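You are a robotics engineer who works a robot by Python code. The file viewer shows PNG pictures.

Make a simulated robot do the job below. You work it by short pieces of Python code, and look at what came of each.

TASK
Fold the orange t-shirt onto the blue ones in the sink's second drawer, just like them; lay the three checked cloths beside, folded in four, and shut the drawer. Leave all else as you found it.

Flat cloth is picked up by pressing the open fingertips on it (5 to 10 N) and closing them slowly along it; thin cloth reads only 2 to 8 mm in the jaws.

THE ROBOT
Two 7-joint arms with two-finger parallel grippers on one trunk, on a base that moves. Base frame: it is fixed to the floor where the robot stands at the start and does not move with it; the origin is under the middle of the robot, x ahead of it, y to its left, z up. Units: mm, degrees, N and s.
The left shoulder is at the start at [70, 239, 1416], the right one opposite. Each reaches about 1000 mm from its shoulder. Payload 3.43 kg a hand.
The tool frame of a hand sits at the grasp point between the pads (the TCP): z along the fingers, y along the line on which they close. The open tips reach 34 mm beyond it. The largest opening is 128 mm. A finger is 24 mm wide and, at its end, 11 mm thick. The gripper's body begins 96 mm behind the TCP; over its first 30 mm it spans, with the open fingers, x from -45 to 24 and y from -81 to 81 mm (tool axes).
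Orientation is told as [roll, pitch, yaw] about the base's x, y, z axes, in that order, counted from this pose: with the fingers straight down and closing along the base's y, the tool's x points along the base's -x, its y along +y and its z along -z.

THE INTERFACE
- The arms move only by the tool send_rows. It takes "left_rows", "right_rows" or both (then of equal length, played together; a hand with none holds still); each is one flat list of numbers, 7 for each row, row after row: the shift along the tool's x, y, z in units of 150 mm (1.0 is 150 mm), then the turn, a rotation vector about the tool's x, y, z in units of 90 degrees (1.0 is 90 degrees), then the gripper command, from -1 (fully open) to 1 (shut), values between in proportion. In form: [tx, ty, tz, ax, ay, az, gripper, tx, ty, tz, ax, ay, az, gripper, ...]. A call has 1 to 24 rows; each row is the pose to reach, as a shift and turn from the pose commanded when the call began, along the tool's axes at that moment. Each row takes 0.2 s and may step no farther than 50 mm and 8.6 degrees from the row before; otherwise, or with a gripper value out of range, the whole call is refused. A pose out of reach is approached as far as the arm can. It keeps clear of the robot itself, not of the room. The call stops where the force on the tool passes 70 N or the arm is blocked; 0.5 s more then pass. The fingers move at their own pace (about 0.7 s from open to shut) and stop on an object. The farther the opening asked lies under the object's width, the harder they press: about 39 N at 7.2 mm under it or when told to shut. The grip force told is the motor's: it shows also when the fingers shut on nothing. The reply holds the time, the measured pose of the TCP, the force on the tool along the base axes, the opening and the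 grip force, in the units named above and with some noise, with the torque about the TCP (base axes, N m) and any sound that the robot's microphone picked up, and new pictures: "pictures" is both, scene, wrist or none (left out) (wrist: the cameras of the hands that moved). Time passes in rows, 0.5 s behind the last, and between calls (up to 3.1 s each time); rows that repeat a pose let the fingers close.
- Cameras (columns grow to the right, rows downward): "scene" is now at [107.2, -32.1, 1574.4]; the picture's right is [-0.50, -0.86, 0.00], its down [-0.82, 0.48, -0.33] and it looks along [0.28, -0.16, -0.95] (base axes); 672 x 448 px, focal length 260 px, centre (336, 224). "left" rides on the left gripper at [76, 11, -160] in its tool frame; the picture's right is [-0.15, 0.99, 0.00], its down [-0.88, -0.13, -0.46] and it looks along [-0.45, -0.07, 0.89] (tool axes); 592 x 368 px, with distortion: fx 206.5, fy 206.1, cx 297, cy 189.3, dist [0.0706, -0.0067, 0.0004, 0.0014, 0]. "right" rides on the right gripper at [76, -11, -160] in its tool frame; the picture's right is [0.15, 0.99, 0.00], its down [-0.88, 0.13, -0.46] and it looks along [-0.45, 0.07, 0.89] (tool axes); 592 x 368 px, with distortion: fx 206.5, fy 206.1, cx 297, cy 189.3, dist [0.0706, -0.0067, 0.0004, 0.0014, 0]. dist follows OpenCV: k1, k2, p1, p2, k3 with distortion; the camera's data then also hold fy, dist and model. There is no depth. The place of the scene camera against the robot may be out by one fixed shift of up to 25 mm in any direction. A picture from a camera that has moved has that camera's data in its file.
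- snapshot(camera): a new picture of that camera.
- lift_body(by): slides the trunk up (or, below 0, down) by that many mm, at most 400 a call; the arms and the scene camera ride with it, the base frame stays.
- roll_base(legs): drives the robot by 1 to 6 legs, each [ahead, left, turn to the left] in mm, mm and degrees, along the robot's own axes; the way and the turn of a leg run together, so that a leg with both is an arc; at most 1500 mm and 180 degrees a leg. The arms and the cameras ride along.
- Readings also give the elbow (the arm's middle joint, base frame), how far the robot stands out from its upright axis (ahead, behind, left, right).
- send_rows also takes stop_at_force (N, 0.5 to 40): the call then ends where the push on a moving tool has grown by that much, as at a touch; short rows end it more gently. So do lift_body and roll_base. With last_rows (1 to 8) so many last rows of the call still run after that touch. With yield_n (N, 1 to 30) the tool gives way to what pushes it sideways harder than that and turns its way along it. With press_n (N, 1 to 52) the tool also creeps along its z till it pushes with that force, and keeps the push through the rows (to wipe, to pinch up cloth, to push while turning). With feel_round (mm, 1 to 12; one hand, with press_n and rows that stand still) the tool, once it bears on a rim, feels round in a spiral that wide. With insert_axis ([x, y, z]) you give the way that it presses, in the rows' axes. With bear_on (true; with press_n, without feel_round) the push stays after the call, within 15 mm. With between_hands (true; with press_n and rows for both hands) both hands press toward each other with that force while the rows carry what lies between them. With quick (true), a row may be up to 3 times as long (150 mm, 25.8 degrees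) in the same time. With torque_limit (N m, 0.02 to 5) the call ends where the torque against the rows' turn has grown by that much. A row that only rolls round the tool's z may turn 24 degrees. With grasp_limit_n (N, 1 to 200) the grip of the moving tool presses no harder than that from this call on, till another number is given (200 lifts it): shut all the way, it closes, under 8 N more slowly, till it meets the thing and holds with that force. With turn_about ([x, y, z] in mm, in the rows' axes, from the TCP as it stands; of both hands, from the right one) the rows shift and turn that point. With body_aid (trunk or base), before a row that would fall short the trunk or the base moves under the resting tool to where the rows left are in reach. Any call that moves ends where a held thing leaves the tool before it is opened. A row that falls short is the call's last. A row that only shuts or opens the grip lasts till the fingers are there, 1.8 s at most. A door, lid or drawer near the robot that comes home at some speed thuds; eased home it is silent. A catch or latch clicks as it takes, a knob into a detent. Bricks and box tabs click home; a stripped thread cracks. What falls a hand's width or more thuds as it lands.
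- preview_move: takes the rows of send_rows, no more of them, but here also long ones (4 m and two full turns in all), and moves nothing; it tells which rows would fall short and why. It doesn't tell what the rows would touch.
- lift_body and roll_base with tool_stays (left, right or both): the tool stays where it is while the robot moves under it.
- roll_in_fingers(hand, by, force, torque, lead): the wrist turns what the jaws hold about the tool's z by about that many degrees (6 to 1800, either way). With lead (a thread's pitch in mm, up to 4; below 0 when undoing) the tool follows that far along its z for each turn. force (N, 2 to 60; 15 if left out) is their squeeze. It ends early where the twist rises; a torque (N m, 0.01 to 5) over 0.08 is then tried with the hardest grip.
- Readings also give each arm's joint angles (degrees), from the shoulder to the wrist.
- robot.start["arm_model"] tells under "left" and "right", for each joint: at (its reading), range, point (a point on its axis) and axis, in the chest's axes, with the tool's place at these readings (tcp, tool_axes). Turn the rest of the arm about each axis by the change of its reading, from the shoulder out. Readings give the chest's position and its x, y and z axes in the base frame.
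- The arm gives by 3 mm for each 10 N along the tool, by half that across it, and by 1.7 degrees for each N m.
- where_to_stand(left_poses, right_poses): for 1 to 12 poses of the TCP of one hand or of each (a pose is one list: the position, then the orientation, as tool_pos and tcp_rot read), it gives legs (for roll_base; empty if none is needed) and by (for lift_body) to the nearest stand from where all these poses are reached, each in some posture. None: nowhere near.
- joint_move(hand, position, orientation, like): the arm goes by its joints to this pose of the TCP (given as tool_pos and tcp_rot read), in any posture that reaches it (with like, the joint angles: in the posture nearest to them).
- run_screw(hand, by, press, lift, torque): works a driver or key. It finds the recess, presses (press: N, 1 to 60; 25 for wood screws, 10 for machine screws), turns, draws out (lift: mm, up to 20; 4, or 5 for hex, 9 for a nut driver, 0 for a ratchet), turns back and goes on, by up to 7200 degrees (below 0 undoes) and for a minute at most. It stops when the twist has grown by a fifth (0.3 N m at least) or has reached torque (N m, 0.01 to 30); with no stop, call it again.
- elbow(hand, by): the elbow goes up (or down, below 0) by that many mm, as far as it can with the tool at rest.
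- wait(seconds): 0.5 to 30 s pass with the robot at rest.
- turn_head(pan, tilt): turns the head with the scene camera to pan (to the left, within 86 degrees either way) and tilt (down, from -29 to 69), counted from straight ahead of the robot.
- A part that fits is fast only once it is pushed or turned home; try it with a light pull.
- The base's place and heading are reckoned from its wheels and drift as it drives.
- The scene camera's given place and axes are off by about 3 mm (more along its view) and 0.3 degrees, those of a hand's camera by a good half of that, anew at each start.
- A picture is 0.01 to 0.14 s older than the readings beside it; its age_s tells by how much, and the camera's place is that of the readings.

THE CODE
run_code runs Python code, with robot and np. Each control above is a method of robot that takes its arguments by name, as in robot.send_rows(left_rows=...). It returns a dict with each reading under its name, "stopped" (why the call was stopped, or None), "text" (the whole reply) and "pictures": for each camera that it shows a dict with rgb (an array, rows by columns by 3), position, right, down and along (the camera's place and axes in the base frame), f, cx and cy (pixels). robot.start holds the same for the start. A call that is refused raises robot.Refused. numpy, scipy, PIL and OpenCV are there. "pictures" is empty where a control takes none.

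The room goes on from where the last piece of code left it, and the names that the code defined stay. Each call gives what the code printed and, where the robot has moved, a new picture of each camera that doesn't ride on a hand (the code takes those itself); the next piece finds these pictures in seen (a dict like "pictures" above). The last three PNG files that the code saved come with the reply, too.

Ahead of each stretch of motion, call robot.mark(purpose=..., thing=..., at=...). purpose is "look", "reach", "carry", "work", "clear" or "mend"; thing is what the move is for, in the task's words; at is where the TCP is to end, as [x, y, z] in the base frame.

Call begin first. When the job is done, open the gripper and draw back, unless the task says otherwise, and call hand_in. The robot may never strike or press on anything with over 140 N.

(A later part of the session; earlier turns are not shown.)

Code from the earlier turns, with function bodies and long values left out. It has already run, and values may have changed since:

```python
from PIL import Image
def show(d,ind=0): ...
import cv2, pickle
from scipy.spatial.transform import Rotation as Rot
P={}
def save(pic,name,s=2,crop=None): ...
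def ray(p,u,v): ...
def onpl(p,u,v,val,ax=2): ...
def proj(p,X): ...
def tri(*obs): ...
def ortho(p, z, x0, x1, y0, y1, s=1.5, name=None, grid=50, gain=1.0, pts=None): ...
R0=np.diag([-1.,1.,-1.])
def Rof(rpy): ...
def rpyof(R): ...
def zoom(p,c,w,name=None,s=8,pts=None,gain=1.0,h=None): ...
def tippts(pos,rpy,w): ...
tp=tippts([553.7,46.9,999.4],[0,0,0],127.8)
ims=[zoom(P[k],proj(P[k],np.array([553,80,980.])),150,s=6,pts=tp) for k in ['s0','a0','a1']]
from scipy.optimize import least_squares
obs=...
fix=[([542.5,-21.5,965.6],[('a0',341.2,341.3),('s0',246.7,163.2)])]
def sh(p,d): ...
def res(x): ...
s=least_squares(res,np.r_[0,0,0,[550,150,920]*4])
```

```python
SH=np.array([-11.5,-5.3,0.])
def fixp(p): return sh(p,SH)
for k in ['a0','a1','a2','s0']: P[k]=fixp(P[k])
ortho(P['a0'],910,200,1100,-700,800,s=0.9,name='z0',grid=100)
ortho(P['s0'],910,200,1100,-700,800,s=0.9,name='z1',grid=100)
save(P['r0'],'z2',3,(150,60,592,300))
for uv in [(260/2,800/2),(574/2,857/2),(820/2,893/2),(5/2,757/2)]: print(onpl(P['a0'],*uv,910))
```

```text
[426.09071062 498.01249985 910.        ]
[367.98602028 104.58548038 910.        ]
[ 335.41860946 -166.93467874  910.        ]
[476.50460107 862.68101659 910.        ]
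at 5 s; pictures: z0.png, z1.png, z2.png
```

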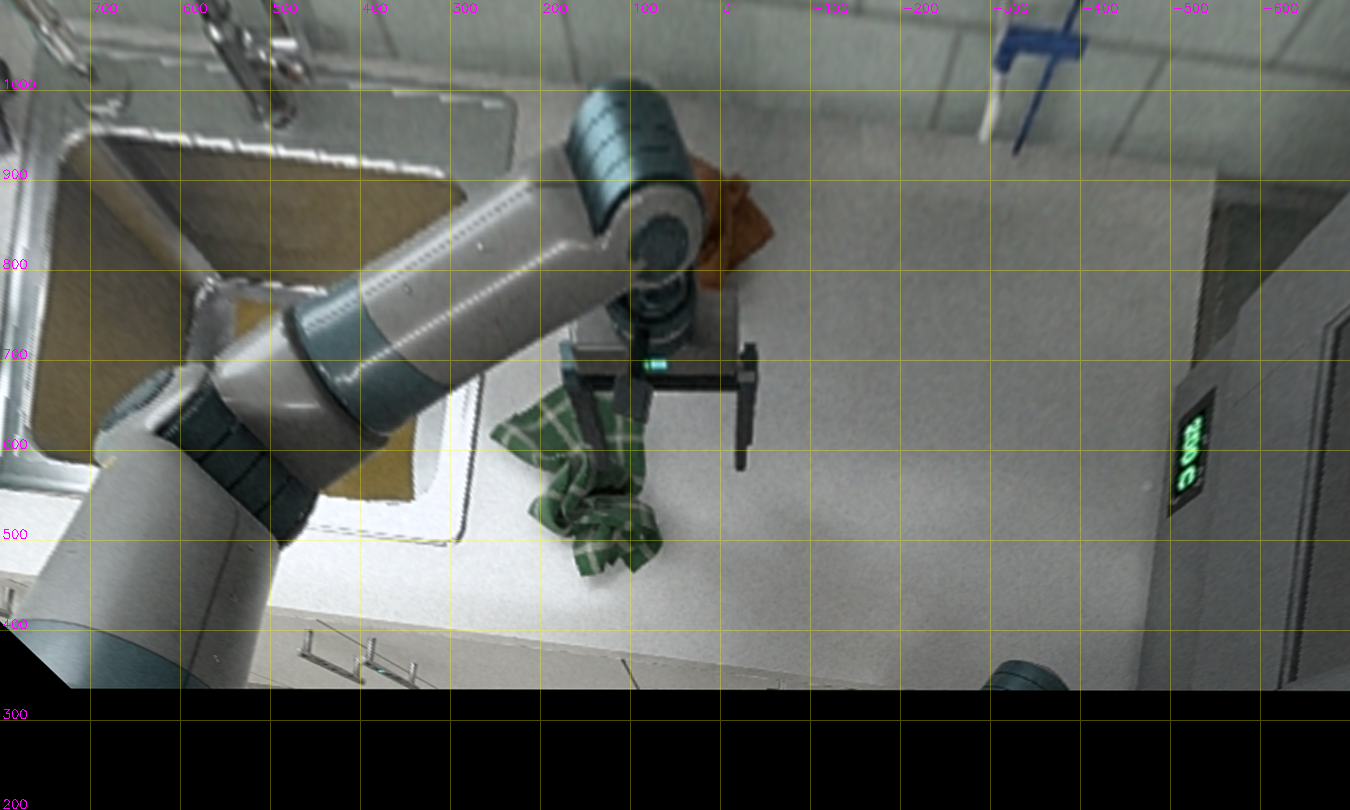

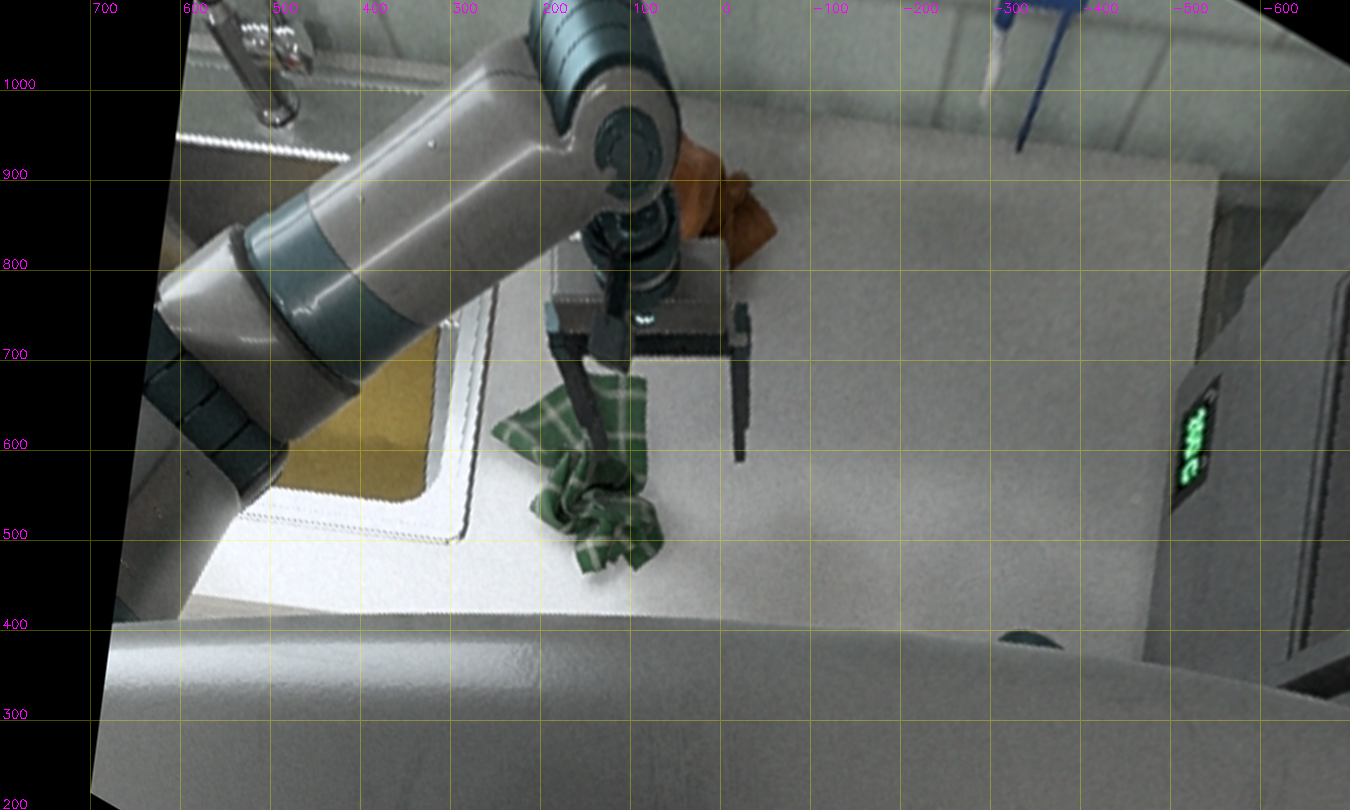

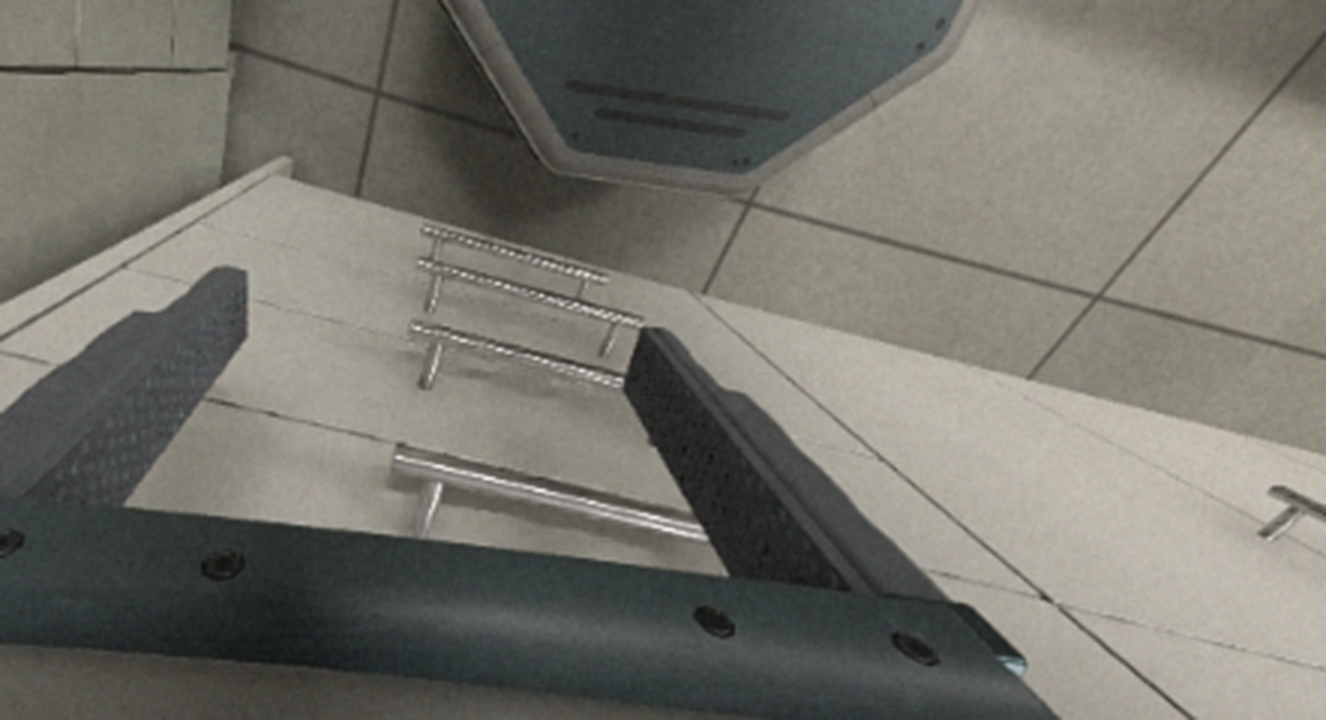

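```python
r=robot.turn_head(pan=-86,tilt=25); P['a3']=fixp(r['pictures']['scene']); save(P['a3'],'z0')
r=robot.turn_head(pan=86,tilt=25); P['a4']=fixp(r['pictures']['scene']); save(P['a4'],'z1')
ortho(P['r0'],0,-700,700,-900,900,s=0.7,name='z2',grid=100)
```

```text
at 10 s; pictures: scene, z0.png, z1.png, z2.png
```

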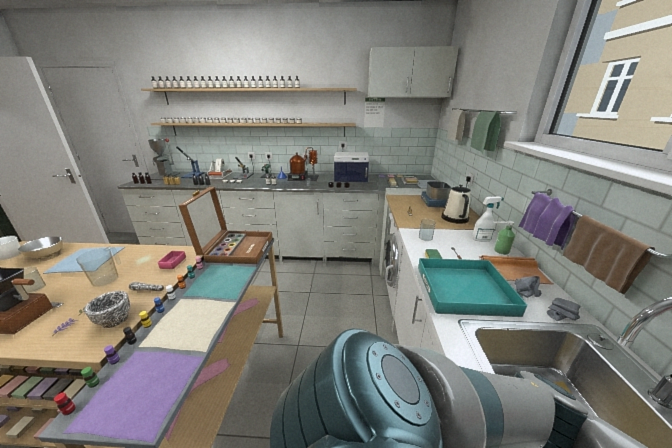

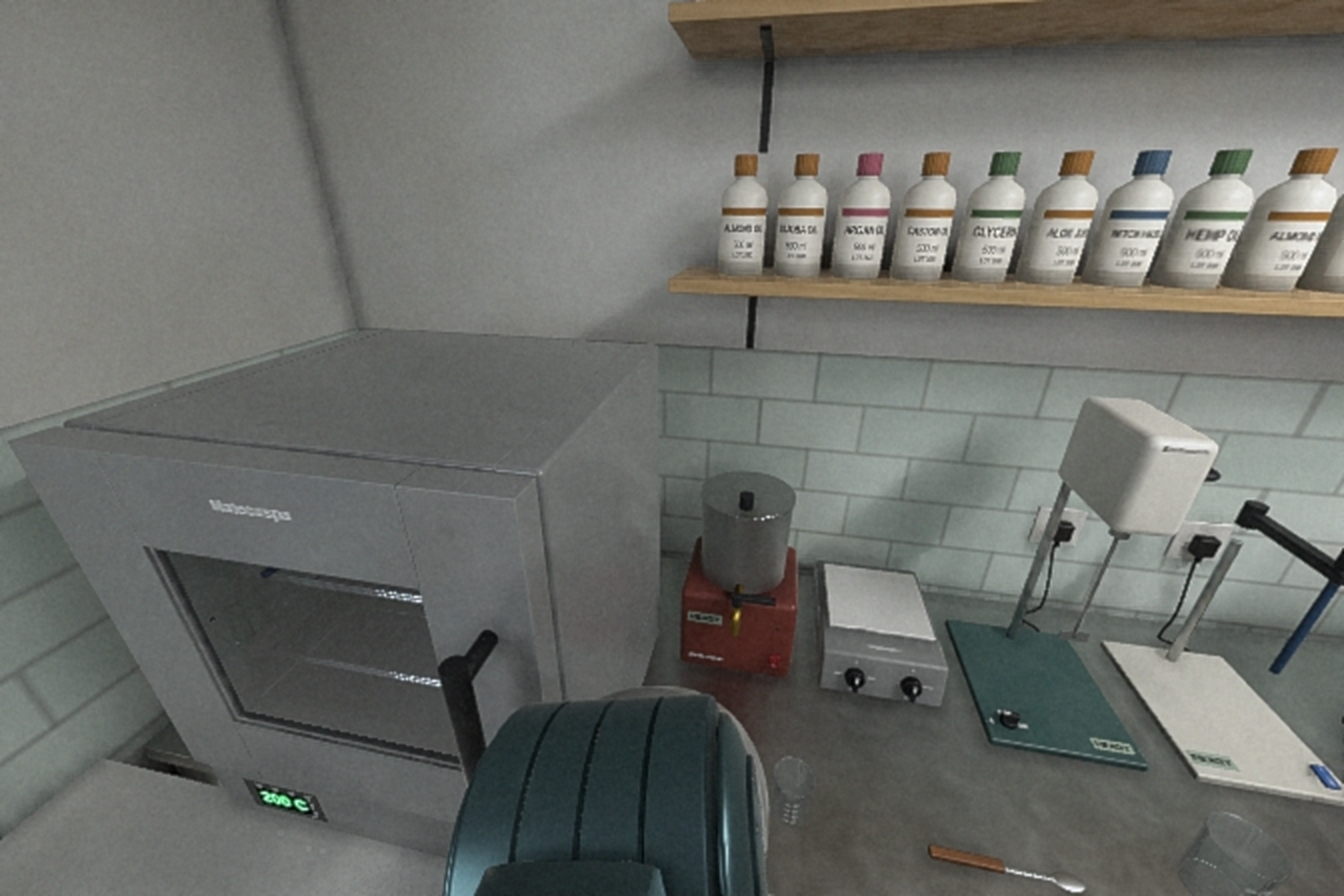

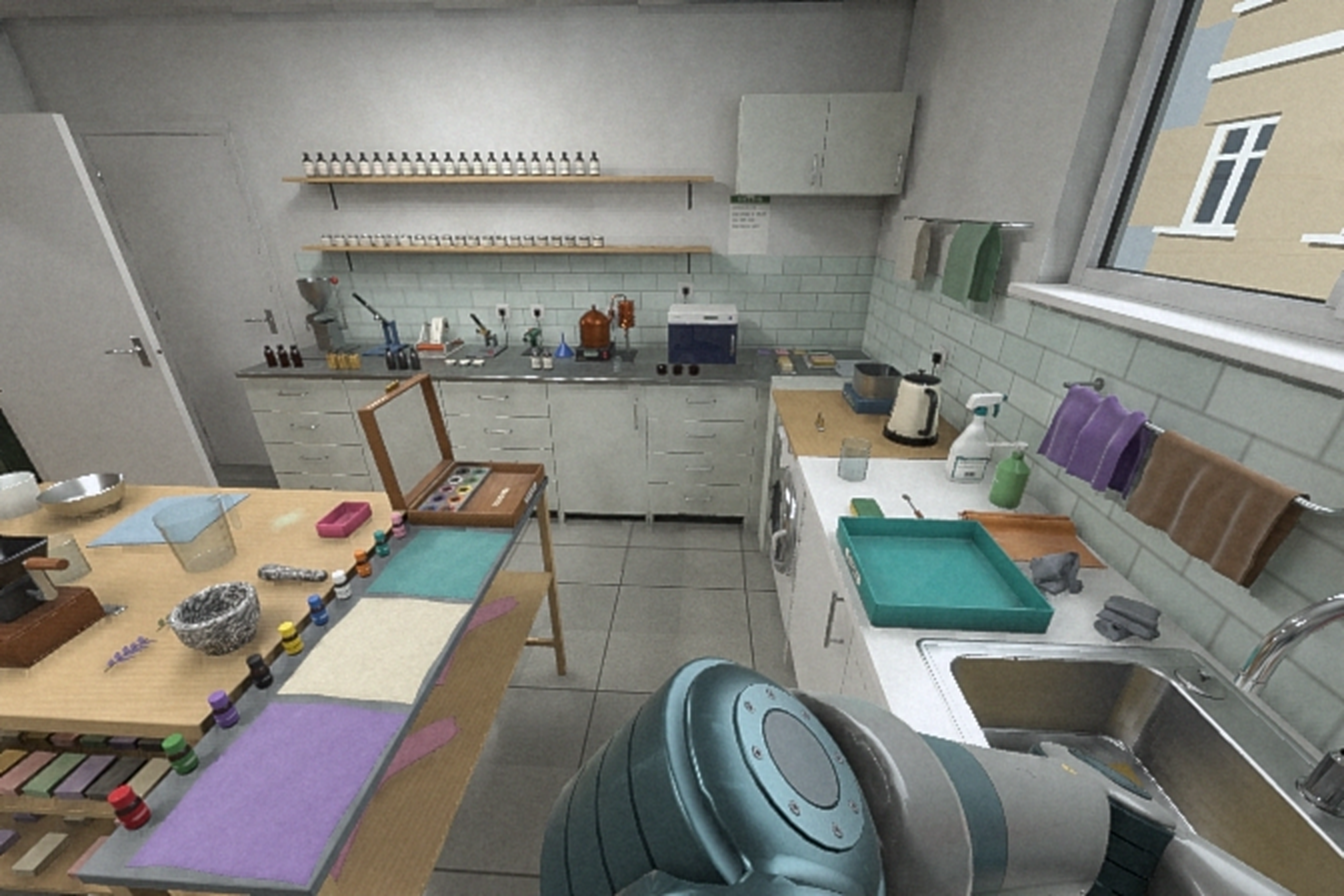

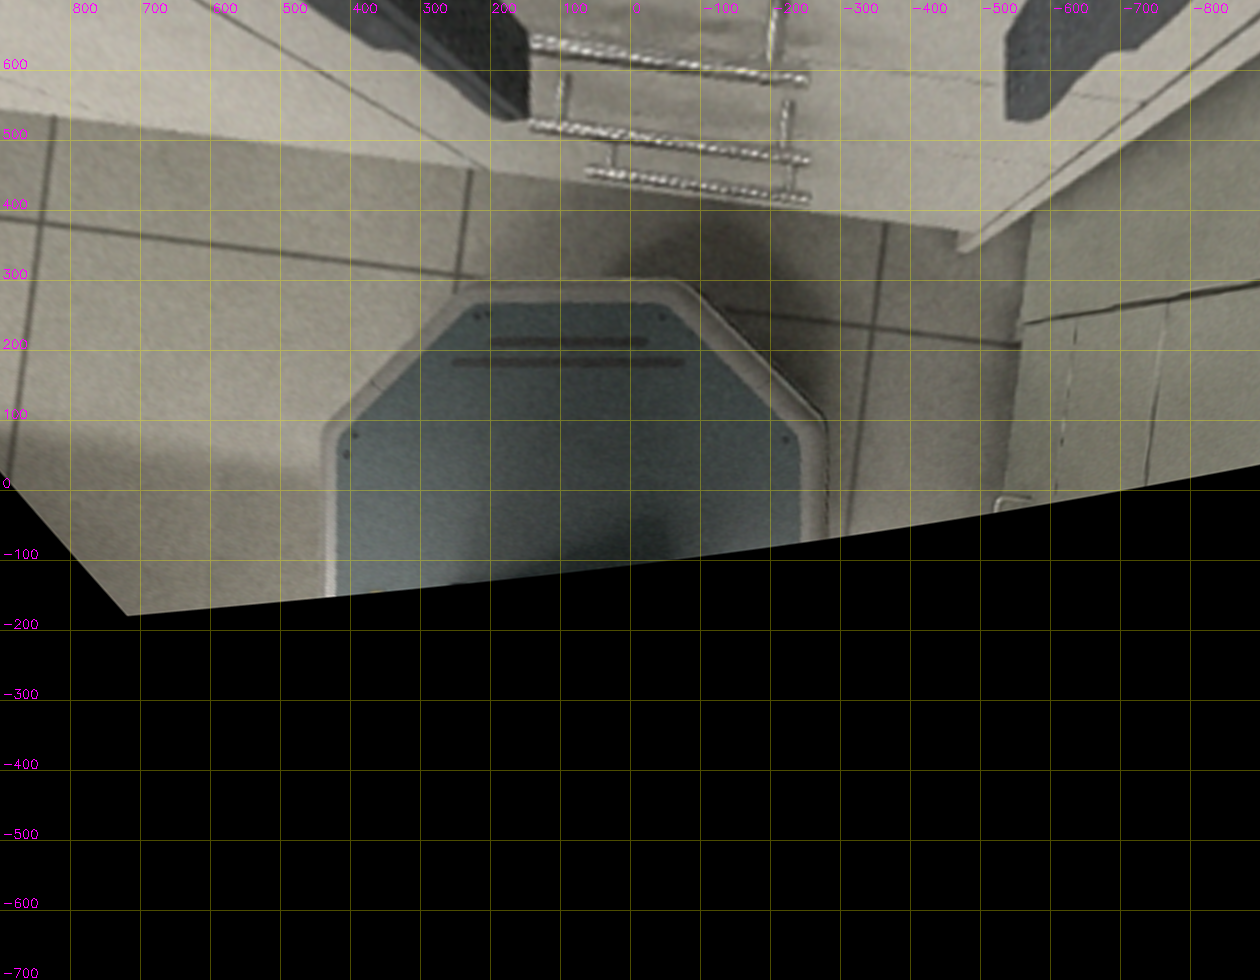

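```python
TH=-7.8
Rw=Rot.from_euler('z',TH,degrees=True).as_matrix()   # W -> base
def W(X): return np.asarray(X,float)@Rw
def B(X): return np.asarray(X,float)@Rw.T
def toW(p):
    q=dict(p)
    for k in ['position','right','down','along']: q[k]=W(p[k])
    return q
Q={k:toW(v) for k,v in P.items()}
print('front edge',[onpl(Q['a0'],*uv,910).round() for uv in [(260/2,800/2),(574/2,857/2),(820/2,893/2),(5/2,757/2)]])
print('oven top far-left',tri((Q['a0'],1157/2,296/2),(Q['a2'],357/2,268/2),(Q['a3'],9/2,440/2)))
print('oven top near',tri((Q['a2'],745/2,376/2),(Q['a3'],516/2,487/2)))
print('oven handle top',tri((Q['a2'],657/2,513/2),(Q['a3'],455/2,662/2),(Q['s0'],526,61)))
print('oven display',tri((Q['a2'],503/2,591/2),(Q['a3'],285/2,800/2),(Q['s0'],386,92),(Q['a0'],1018/2,672/2)))
print('stand far corner',tri((Q['a1'],210/2,462/2),(Q['a4'],547/2,480/2)))
print('stand teal corner',tri((Q['a1'],178/2,541/2),(Q['a4'],514/2,533/2)))
print('stand cream corner',tri((Q['a1'],142/2,646/2),(Q['a4'],468/2,604/2)))
print('stand purple corner',tri((Q['a1'],88/2,805/2),(Q['a4'],409/2,713/2)))
print('stand foot',onpl(Q['a4'],562/2,674/2,0))
for z in (900,1000,1100): print(z,[onpl(Q['a4'],*uv,z).round() for uv in [(315/2,893/2),(83/2,880/2),(547/2,480/2)]])
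print('right cab',[onpl(Q['r0'],*uv,0).round() for uv in [(463/2,20/2),(450/2,230/2)]])
print('sink cab bottom',[onpl(Q['r0'],*uv,z).round() for z in (100,) for uv in [(495/2,238/2),(766/2,316/2),(1184/2,420/2)]])
for x in (375,390,405):
  print(x,'drawer gaps',[onpl(Q['r0'],*uv,x,0).round() for uv in [(150+205/3,60+398/3),(150+395/3,60+440/3),(150+125/3,60+267/3),(150+205/3,60+224/3),(150+290/3,60+178/3),(150+700/3,60+293/3),(150+1047/3,60+600/3)]])
  print('  handles',[onpl(Q['r0'],*uv,x-35,0).round() for uv in [(150+393/3,60+457/3),(150+411/3,60+328/3),(150+418/3,60+262/3),(150+643/3,60+321/3),(150+422/3,60+230/3),(150+607/3,60+277/3)]])
```

```text
front edge [array([355., 551., 910.]), array([350., 154., 910.]), array([ 355., -120.,  910.]), array([355., 919., 910.])]
oven top far-left (array([ 740.1, -408.7, 1452.1]), [array([ 0.8, -1.5]), array([-0. ,  0.5]), array([0.9, 1. ])])
oven top near (array([ 248.2, -418.3, 1453.5]), [array([-0.5, -3.3]), array([1. , 3.1])])
oven handle top (array([ 292.2, -366.8, 1326.3]), [array([1. , 0.2]), array([-0.2,  0.2]), array([-0.8, -1. ])])
oven display (array([ 635. , -413.3,  951.1]), [array([0. , 0.4]), array([0.5, 1.6]), array([ 0.7, -0.2]), array([ 0. , -1.7])])
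stand far corner (array([-451.6, 1531.9,  865.8]), [array([-0.3,  0.7]), array([ 0.3, -0.5])])
stand teal corner (array([-446.7, 1211.8,  881.6]), [array([-0. ,  0.2]), array([ 0.1, -0.2])])
stand cream corner (array([-545.1, 1102.2,  739.7]), [array([-0.3,  0.6]), array([ 0.3, -0.4])])
stand purple corner (array([-468.4,  716.1,  840.7]), [array([-0.3,  0.7]), array([ 0.3, -0.4])])
stand foot [-489.58928564 1542.15505258    0.        ]
900 [array([-417.,  426.,  900.]), array([-711.,  420.,  900.]), array([-431., 1464.,  900.])]
1000 [array([-356.,  384., 1000.]), array([-611.,  380., 1000.]), array([-368., 1284., 1000.])]
1100 [array([-296.,  343., 1100.]), array([-511.,  339., 1100.]), array([-306., 1103., 1100.])]
right cab [array([  70., -526.,    0.]), array([ 442., -511.,    0.])]
sink cab bottom [array([ 409., -392.,  100.]), array([407., 234., 100.]), array([ 387., 1279.,  100.])]
375 drawer gaps [array([ 375., -295.,  772.]), array([ 375., -208.,  769.]), array([ 375., -381.,  651.]), array([ 375., -376.,  527.]), array([ 375., -364.,  274.]), array([375., 160., 248.]), array([375., 138., 767.])]
  handles [array([ 340., -214.,  837.]), array([ 340., -212.,  714.]), array([ 340., -212.,  588.]), array([340., -38., 578.]), array([ 340., -212.,  490.]), array([340., -38., 467.])]
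390 drawer gaps [array([ 390., -301.,  748.]), array([ 390., -206.,  745.]), array([ 390., -396.,  615.]), array([ 390., -390.,  479.]), array([ 390., -377.,  202.]), array([390., 198., 174.]), array([390., 174., 742.])]
  handles [array([ 355., -211.,  814.]), array([ 355., -210.,  676.]), array([ 355., -210.,  535.]), array([355., -14., 523.]), array([ 355., -210.,  424.]), array([355., -14., 397.])]
405 drawer gaps [array([ 405., -308.,  724.]), array([ 405., -204.,  721.]), array([ 405., -410.,  580.]), array([ 405., -404.,  432.]), array([ 405., -389.,  130.]), array([405., 236.,  99.]), array([405., 210., 718.])]
  handles [array([ 370., -209.,  791.]), array([ 370., -208.,  638.]), array([ 370., -208.,  481.]), array([370.,  11., 468.]), array([ 370., -207.,  358.]), array([370.,  10., 328.])]
at 10 s; pictures: none, as the robot has not moved
```

```python
from scipy.spatial.transform import Slerp
ST={}; LAST=None
G={'left':128.,'right':128.}
def upd(r):
    global LAST
    LAST=r
    for k,v in r.items():
        if k not in('pictures','text'): ST[k]=v
    return r
upd(r)
def heading(): return ST['robot x, y, heading'][2]
def pic(p,cam):
    if cam=='scene': p=sh(p,Rot.from_euler('z',heading(),degrees=True).apply(SH))
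    return toW(p)
def snap(cam): return pic(robot.snapshot(camera=cam)['pictures'][cam],cam)
def pose(h): return W(ST[h+'_tool_pos']), Rw.T@Rof(ST[h+'_tcp_rot'])
def cmdpose(h):
    p,R=pose(h); F=W(ST[h+'_wrist_force'])
    if np.linalg.norm(F)>3.5: p=p-R@((R.T@F)*[0.15,0.15,0.3])
    return p,R
def mark(purpose,thing,at): robot.mark(purpose=purpose,thing=thing,at=[float(x) for x in B(at).round(0)])
def status(r=None):
    if r is not None and r.get('stopped'): print('STOPPED:',r['stopped'])
    if r is not None:
        for ln in r['text'].split('\n'):
            if not any(ln.startswith(s) for s in('left_','right_','time_s','trunk travel','robot x','stands out','chest','head pan')) and ln.strip(): print('  >',ln)
    for h in('left','right'):
        p,R=pose(h); print(h[0].upper(),p.round(1),'rpy',rpyof(R).round(1),'w',ST[h+'_grip_width'],'gf',ST[h+'_grasp_force'],'F',W(ST[h+'_wrist_force']).round(1),'elb',W(ST[h+'_elbow']).round(),'q',np.round(ST[h+'_joint angles']).astype(int))
    b=ST['robot x, y, heading']; print('t',ST['time_s'],'base',W([b[0],b[1],0])[:2].round(),round(b[2]-TH,1),'chest z',ST['chest position'][2])
def asR(o):
    o=np.asarray(o,float); return Rof(o) if o.shape==(3,) else o
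def ang(Ra,Rb): return np.degrees(np.linalg.norm(Rot.from_matrix(Ra.T@Rb).as_rotvec()))
def plan(L=None,R=None,v=40.,w=7.5,ease=True,blend=0.0,hold=0):
    """L,R: lists of (pos, rpy|R|None, width|None); both of one length; played together"""
    way={h:x for h,x in(('left',L),('right',R)) if x is not None}; K={}
    for h,x in way.items():
        p,Rm=cmdpose(h); k=[(p,Rm,G[h])]
        for e in x:
            e=tuple(e)+(None,)*(3-len(e))
            k.append((k[-1][0] if e[0] is None else np.array(e[0],float),k[-1][1] if e[1] is None else asR(e[1]),k[-1][2] if e[2] is None else float(e[2])))
        K[h]=k
    n=len(next(iter(K.values())))-1
    vv=np.broadcast_to(np.array(v,float),(n,))
    d=[max(max(np.linalg.norm(k[i+1][0]-k[i][0])/vv[i],ang(k[i][1],k[i+1][1])/w,abs(k[i+1][2]-k[i][2])/40,1e-3) for k in K.values()) for i in range(n)]
    T=np.r_[0,np.cumsum(d)]; tot=T[-1]
    if ease and tot>1.5:
        N=int(np.ceil(tot+1.0)); wt=np.ones(N); wt[0]=wt[-1]=0.5; ts=np.cumsum(wt)/wt.sum()*tot
    else:
        N=int(np.ceil(tot)); ts=np.arange(1,N+1)/N*tot
    out={}
    for h,k in K.items():
        sl=Slerp(T,Rot.from_matrix([e[1] for e in k])); PP=np.array([e[0] for e in k]); o=[]
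        f=lambda t:np.array([np.interp(t,T,PP[:,j]) for j in range(3)])
        for t in ts:
            t=min(t,tot); b=min(blend,t,tot-t)
            p=np.mean([f(t+s) for s in np.linspace(-b,b,7)],0) if b>0 else f(t)
            o.append((p,sl(t).as_matrix(),np.interp(t,T,[e[2] for e in k])))
        out[h]=o+[o[-1]]*hold
    return out
def torows(p0,Rm0,seq):
    rows=[]
    for p,Rm,g in seq:
        rows+=list(Rm0.T@(p-p0)/150)+list(Rot.from_matrix(Rm0.T@Rm).as_rotvec()/(np.pi/2))+[float(np.clip(1-2*g/128,-1,1))]
    return [float(x) for x in rows]
def prev(pl,full=False):
    N=len(next(iter(pl.values()))); idx=np.unique(np.linspace(0,N-1,min(N,24)).round().astype(int))
    r=robot.preview_move(**{h+'_rows':torows(*cmdpose(h),[s[i] for i in idx]) for h,s in pl.items()})
    print(r['text']); return r
def run(pl,quiet=False,**kw):
    N=len(next(iter(pl.values()))); nch=int(np.ceil(N/24)); edges=np.linspace(0,N,nch+1).round().astype(int)
    base={h:cmdpose(h) for h in pl}
    for a,b in zip(edges[:-1],edges[1:]):
        r=upd(robot.send_rows(**{h+'_rows':torows(*base[h],s[a:b]) for h,s in pl.items()},**kw))
        for h,s in pl.items(): G[h]=s[b-1][2]; base[h]=s[b-1][:2]
        if r['stopped']: break
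        if b<N and max(np.linalg.norm(pose(h)[0]-base[h][0]) for h in pl)>12: print('fell short'); break
    if not quiet or r['stopped']: status(r)
    return r
def go(L=None,R=None,v=40.,w=7.5,ease=True,blend=0.0,hold=0,**kw): return run(plan(L,R,v,w,ease,blend,hold),**kw)
def head(pan,tilt):
    r=upd(robot.turn_head(pan=pan,tilt=tilt)); return pic(r['pictures']['scene'],'scene')
def drive(x,y,hd=0.,**kw):
    b=ST['robot x, y, heading']; cur=W([b[0],b[1],0]); h=b[2]-TH
    d=Rot.from_euler('z',-h,degrees=True).apply(np.array([x,y,0])-cur); t=hd-h
    # arc: chord is turned by half the turn
    d=Rot.from_euler('z',-t/2,degrees=True).apply(d)
    r=upd(robot.roll_base(legs=[[float(d[0]),float(d[1]),float(t)]],**kw)); status(r); return pic(r['pictures']['scene'],'scene')
def lift(by,**kw): r=upd(robot.lift_body(by=by,**kw)); status(r); return r
status()
rr=prev(plan(L=[([530,140,1060],),([400,330,1100],[0,0,7.8])],blend=1))
print({k:v for k,v in rr.items() if k!='text'})
```

```text
L [542.3 121.5 999.5] rpy [-0.  -0.1  7.8] w 127.8 gf 0.1 F [-0.5 -0.2 -0.1] elb [ 360.  404. 1180.] q [  54   19  -68  100   57 -103   70]
R [ 295.3 -209.5  858.8] rpy [0.1 0.1 7.7] w 127.8 gf 0.1 F [ 0.   0.  -0.3] elb [ 109. -493. 1078.] q [ -9  40 -37 133  25 -98  52]
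t 9.7 base [-1.  1.] 7.9 chest z 1415.8
every row is in reach
{'stopped': None, 'every row is in reach': '', 'pictures': {}}
at 10 s; pictures: scene
```

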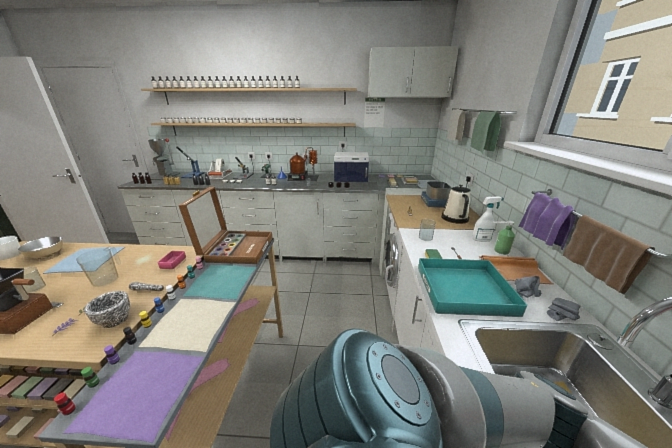

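```python
mark('clear','green checked cloth',[420,300,1080])
go(L=[([525,140,1060],),([420,300,1080],)],blend=1)
Q['b0']=head(-8,45); save(Q['b0'],'z0')
zoom(Q['b0'],proj(Q['b0'],np.array([850,150,920.])),100,'z1',s=9,gain=1.4)
Q['lb']=snap('left'); save(Q['lb'],'z2')
```

```text
> left joints allow a turn about the tool's z of: [250.0, -100.0]
L [ 418.7  301.  1080.3] rpy [-0.1  0.   7.8] w 127.8 gf 0.0 F [-0.2 -0.6 -0.2] elb [ 251.  594. 1279.] q [ 60  51 -70 129  73 -98  74]
R [ 295.  -208.6  859. ] rpy [0.1 0.1 7.7] w 127.8 gf 0.1 F [ 0.  -0.3  0.1] elb [ 109. -493. 1078.] q [ -9  40 -37 133  25 -98  52]
t 12.6 base [-1.  1.] 7.9 chest z 1415.9
at 15 s; pictures: scene, z0.png, z1.png, z2.png
```

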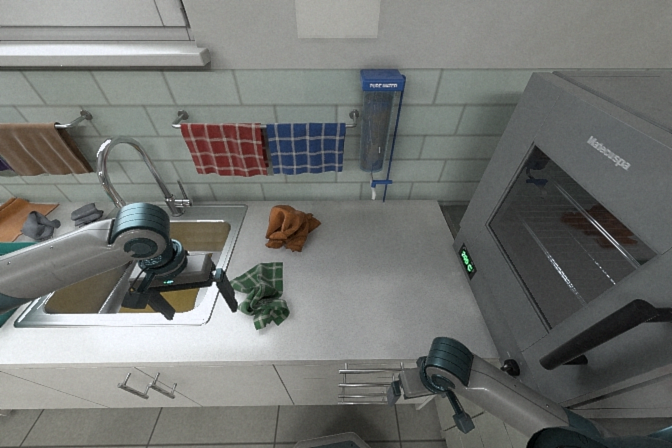

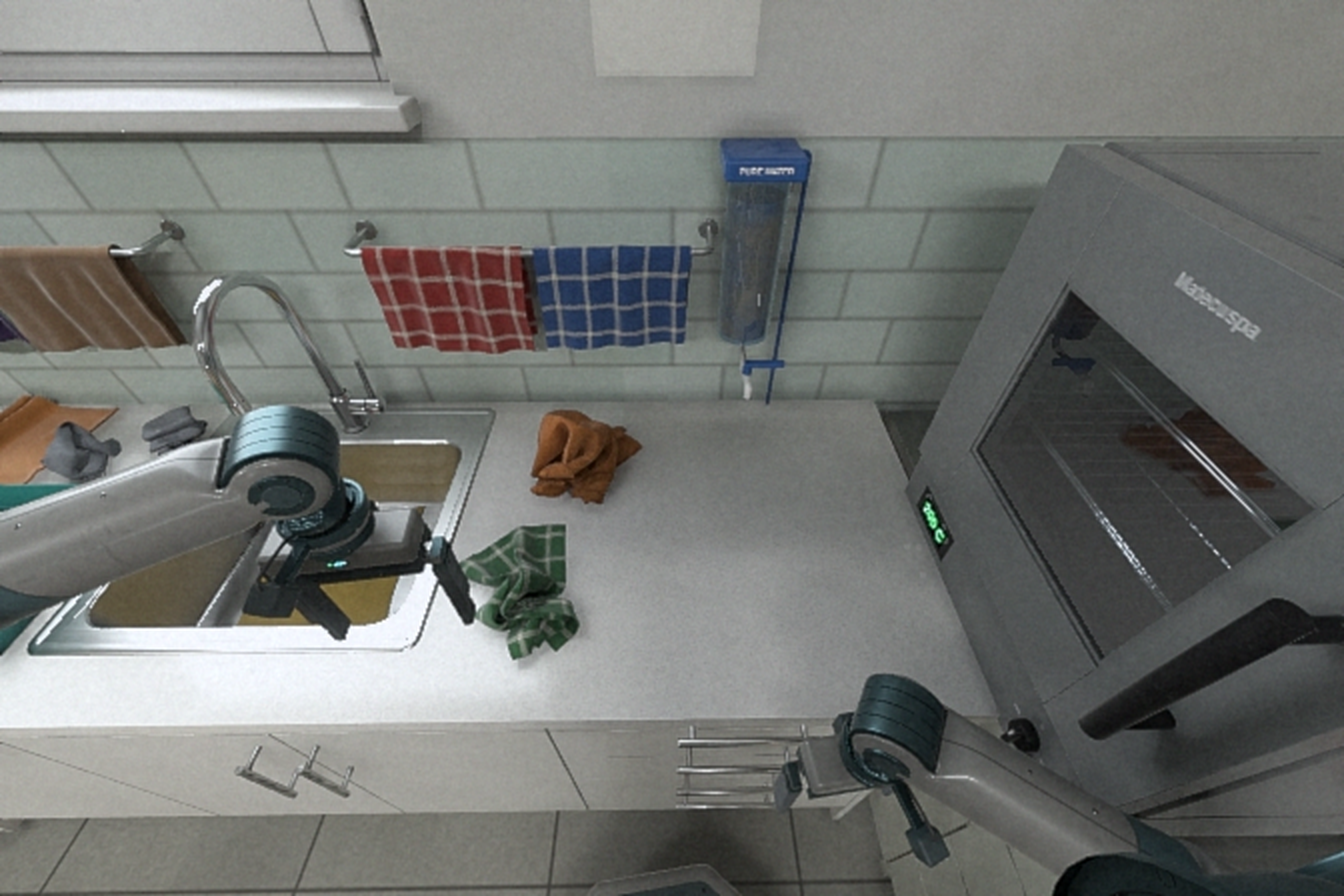

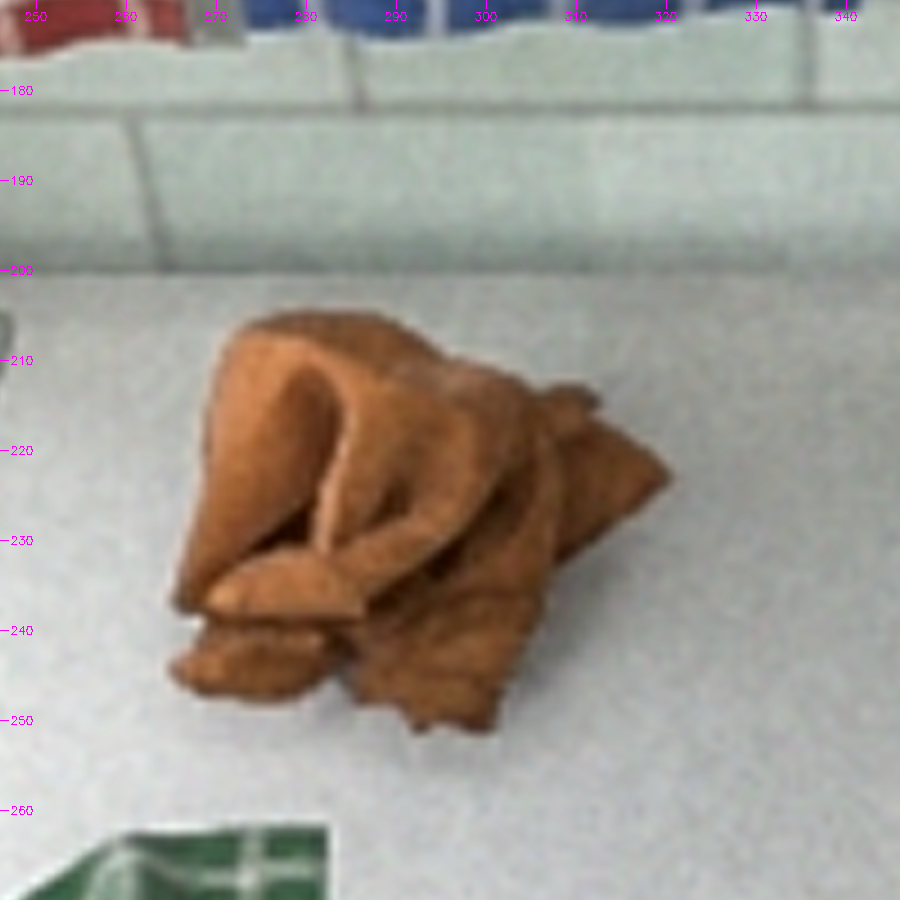

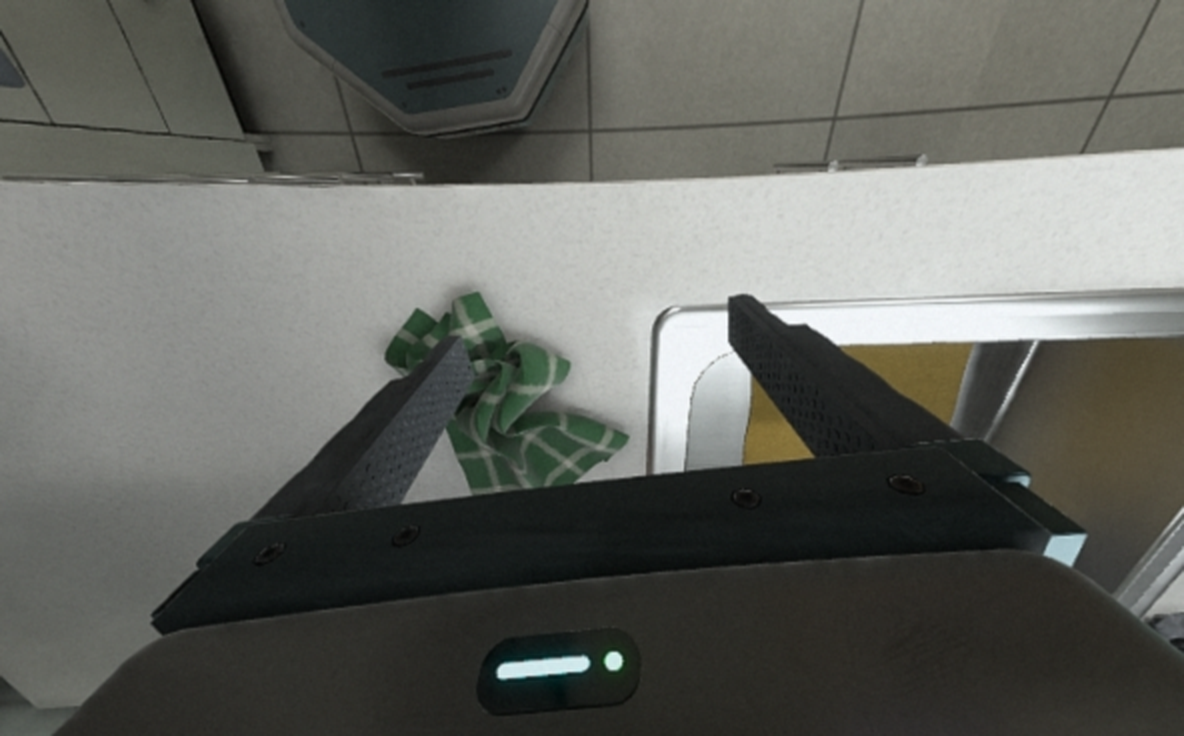

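```python
zoom(Q['b0'],(345,385),160,'z0',s=7,h=80)
zoom(Q['r0'],(335,185),140,'z1',s=7,h=130)
print('h3',tri((Q['r0'],150+643/3,60+321/3),(Q['b0'],677/2,792/2)))
print('h4',tri((Q['r0'],150+607/3,60+277/3),(Q['b0'],677/2,806/2)))
print('corner A',tri((Q['l0'],476,172),(Q['lb'],629/2,437/2)))
print('corner B',tri((Q['l0'],396,29),(Q['lb'],477/2,292/2),(Q['b0'],513/2,659/2)))
print('corner C',tri((Q['l0'],331,54.5),(Q['lb'],418/2,308/2),(Q['b0'],556/2,651/2)))
print('corner D',tri((Q['l0'],333,228),(Q['b0'],565/2,524/2)))
print('counter back right',onpl(Q['b0'],875/2,401/2,910),'front',onpl(Q['b0'],600/2,721/2,910),onpl(Q['b0'],990/2,716/2,910))
```

```text
h3 (array([359.2, -10.1, 514.2]), [array([-0.4,  0.7]), array([-0.1,  0.7])])
h4 (array([359.9, -11. , 388.6]), [array([-0.4,  0.9]), array([-0.1,  0.9])])
corner A (array([566.5, 331.4, 922.6]), [array([-0., -0.]), array([-0.,  0.])])
corner B (array([429.1, 209.4, 924. ]), [array([0. , 0.6]), array([-0.3,  0.4]), array([-0.2,  0.4])])
corner C (array([444.9, 156.4, 912. ]), [array([0.8, 1. ]), array([-0.6, -0. ]), array([-0. ,  0.3])])
corner D (array([657.9, 173.5, 912.8]), [array([0.2, 0.2]), array([0.1, 0.1])])
counter back right [ 973.23390541 -427.208353    910.        ] front [357.66326659  88.60872161 910.        ] [ 361.19595218 -400.59232738  910.        ]
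at 15 s; pictures: z0.png, z1.png
```

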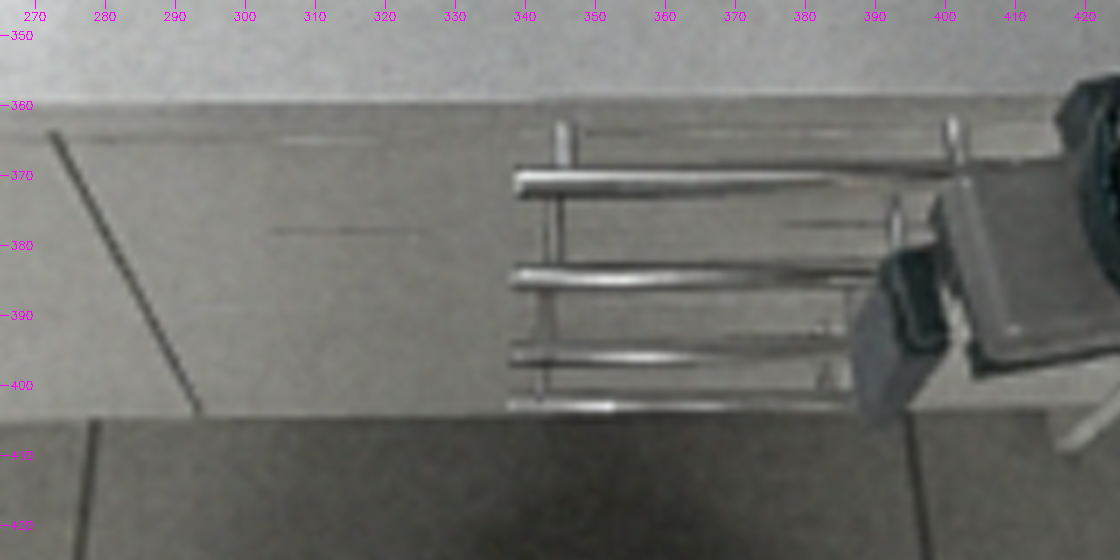

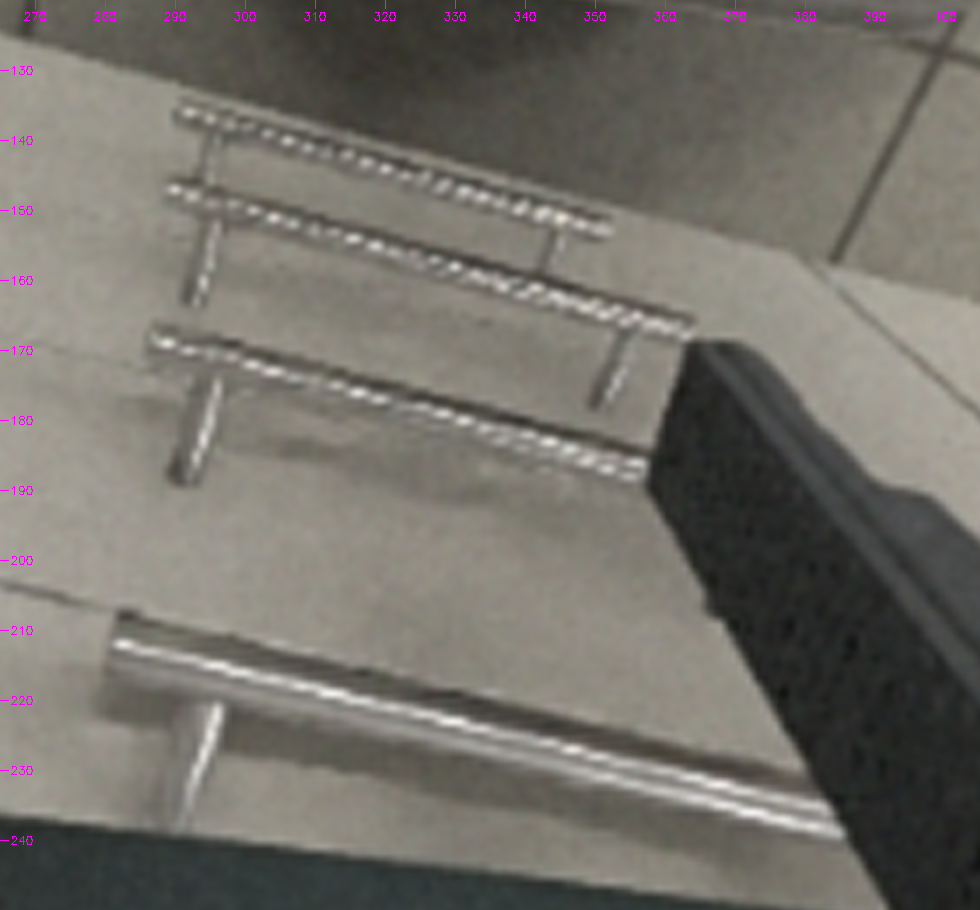

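```python
mark('reach',"sink's second drawer",[-16,-187,859])
drive(-280,60,0)
Q['c0']=head(-5,45); save(Q['c0'],'z0')
Q['rc']=snap('right'); save(Q['rc'],'z1')
Q['lc']=snap('left'); save(Q['lc'],'z2')
```

```text
L [ 181.6  299.7 1080. ] rpy [-0.1  0.1  0.2] w 127.8 gf 0.0 F [-0.3 -0.5 -0.5] elb [  53.  612. 1279.] q [ 60  51 -70 129  73 -98  74]
R [  -8.4 -189.1  858.8] rpy [0.1 0.1 0.1] w 127.8 gf 0.1 F [-0.3  0.2  0.2] elb [-232. -446. 1078.] q [ -9  40 -36 133  25 -98  52]
t 17.5 base [-274.   55.] 0.2 chest z 1415.8
at 18 s; pictures: scene, z0.png, z1.png, z2.png
```

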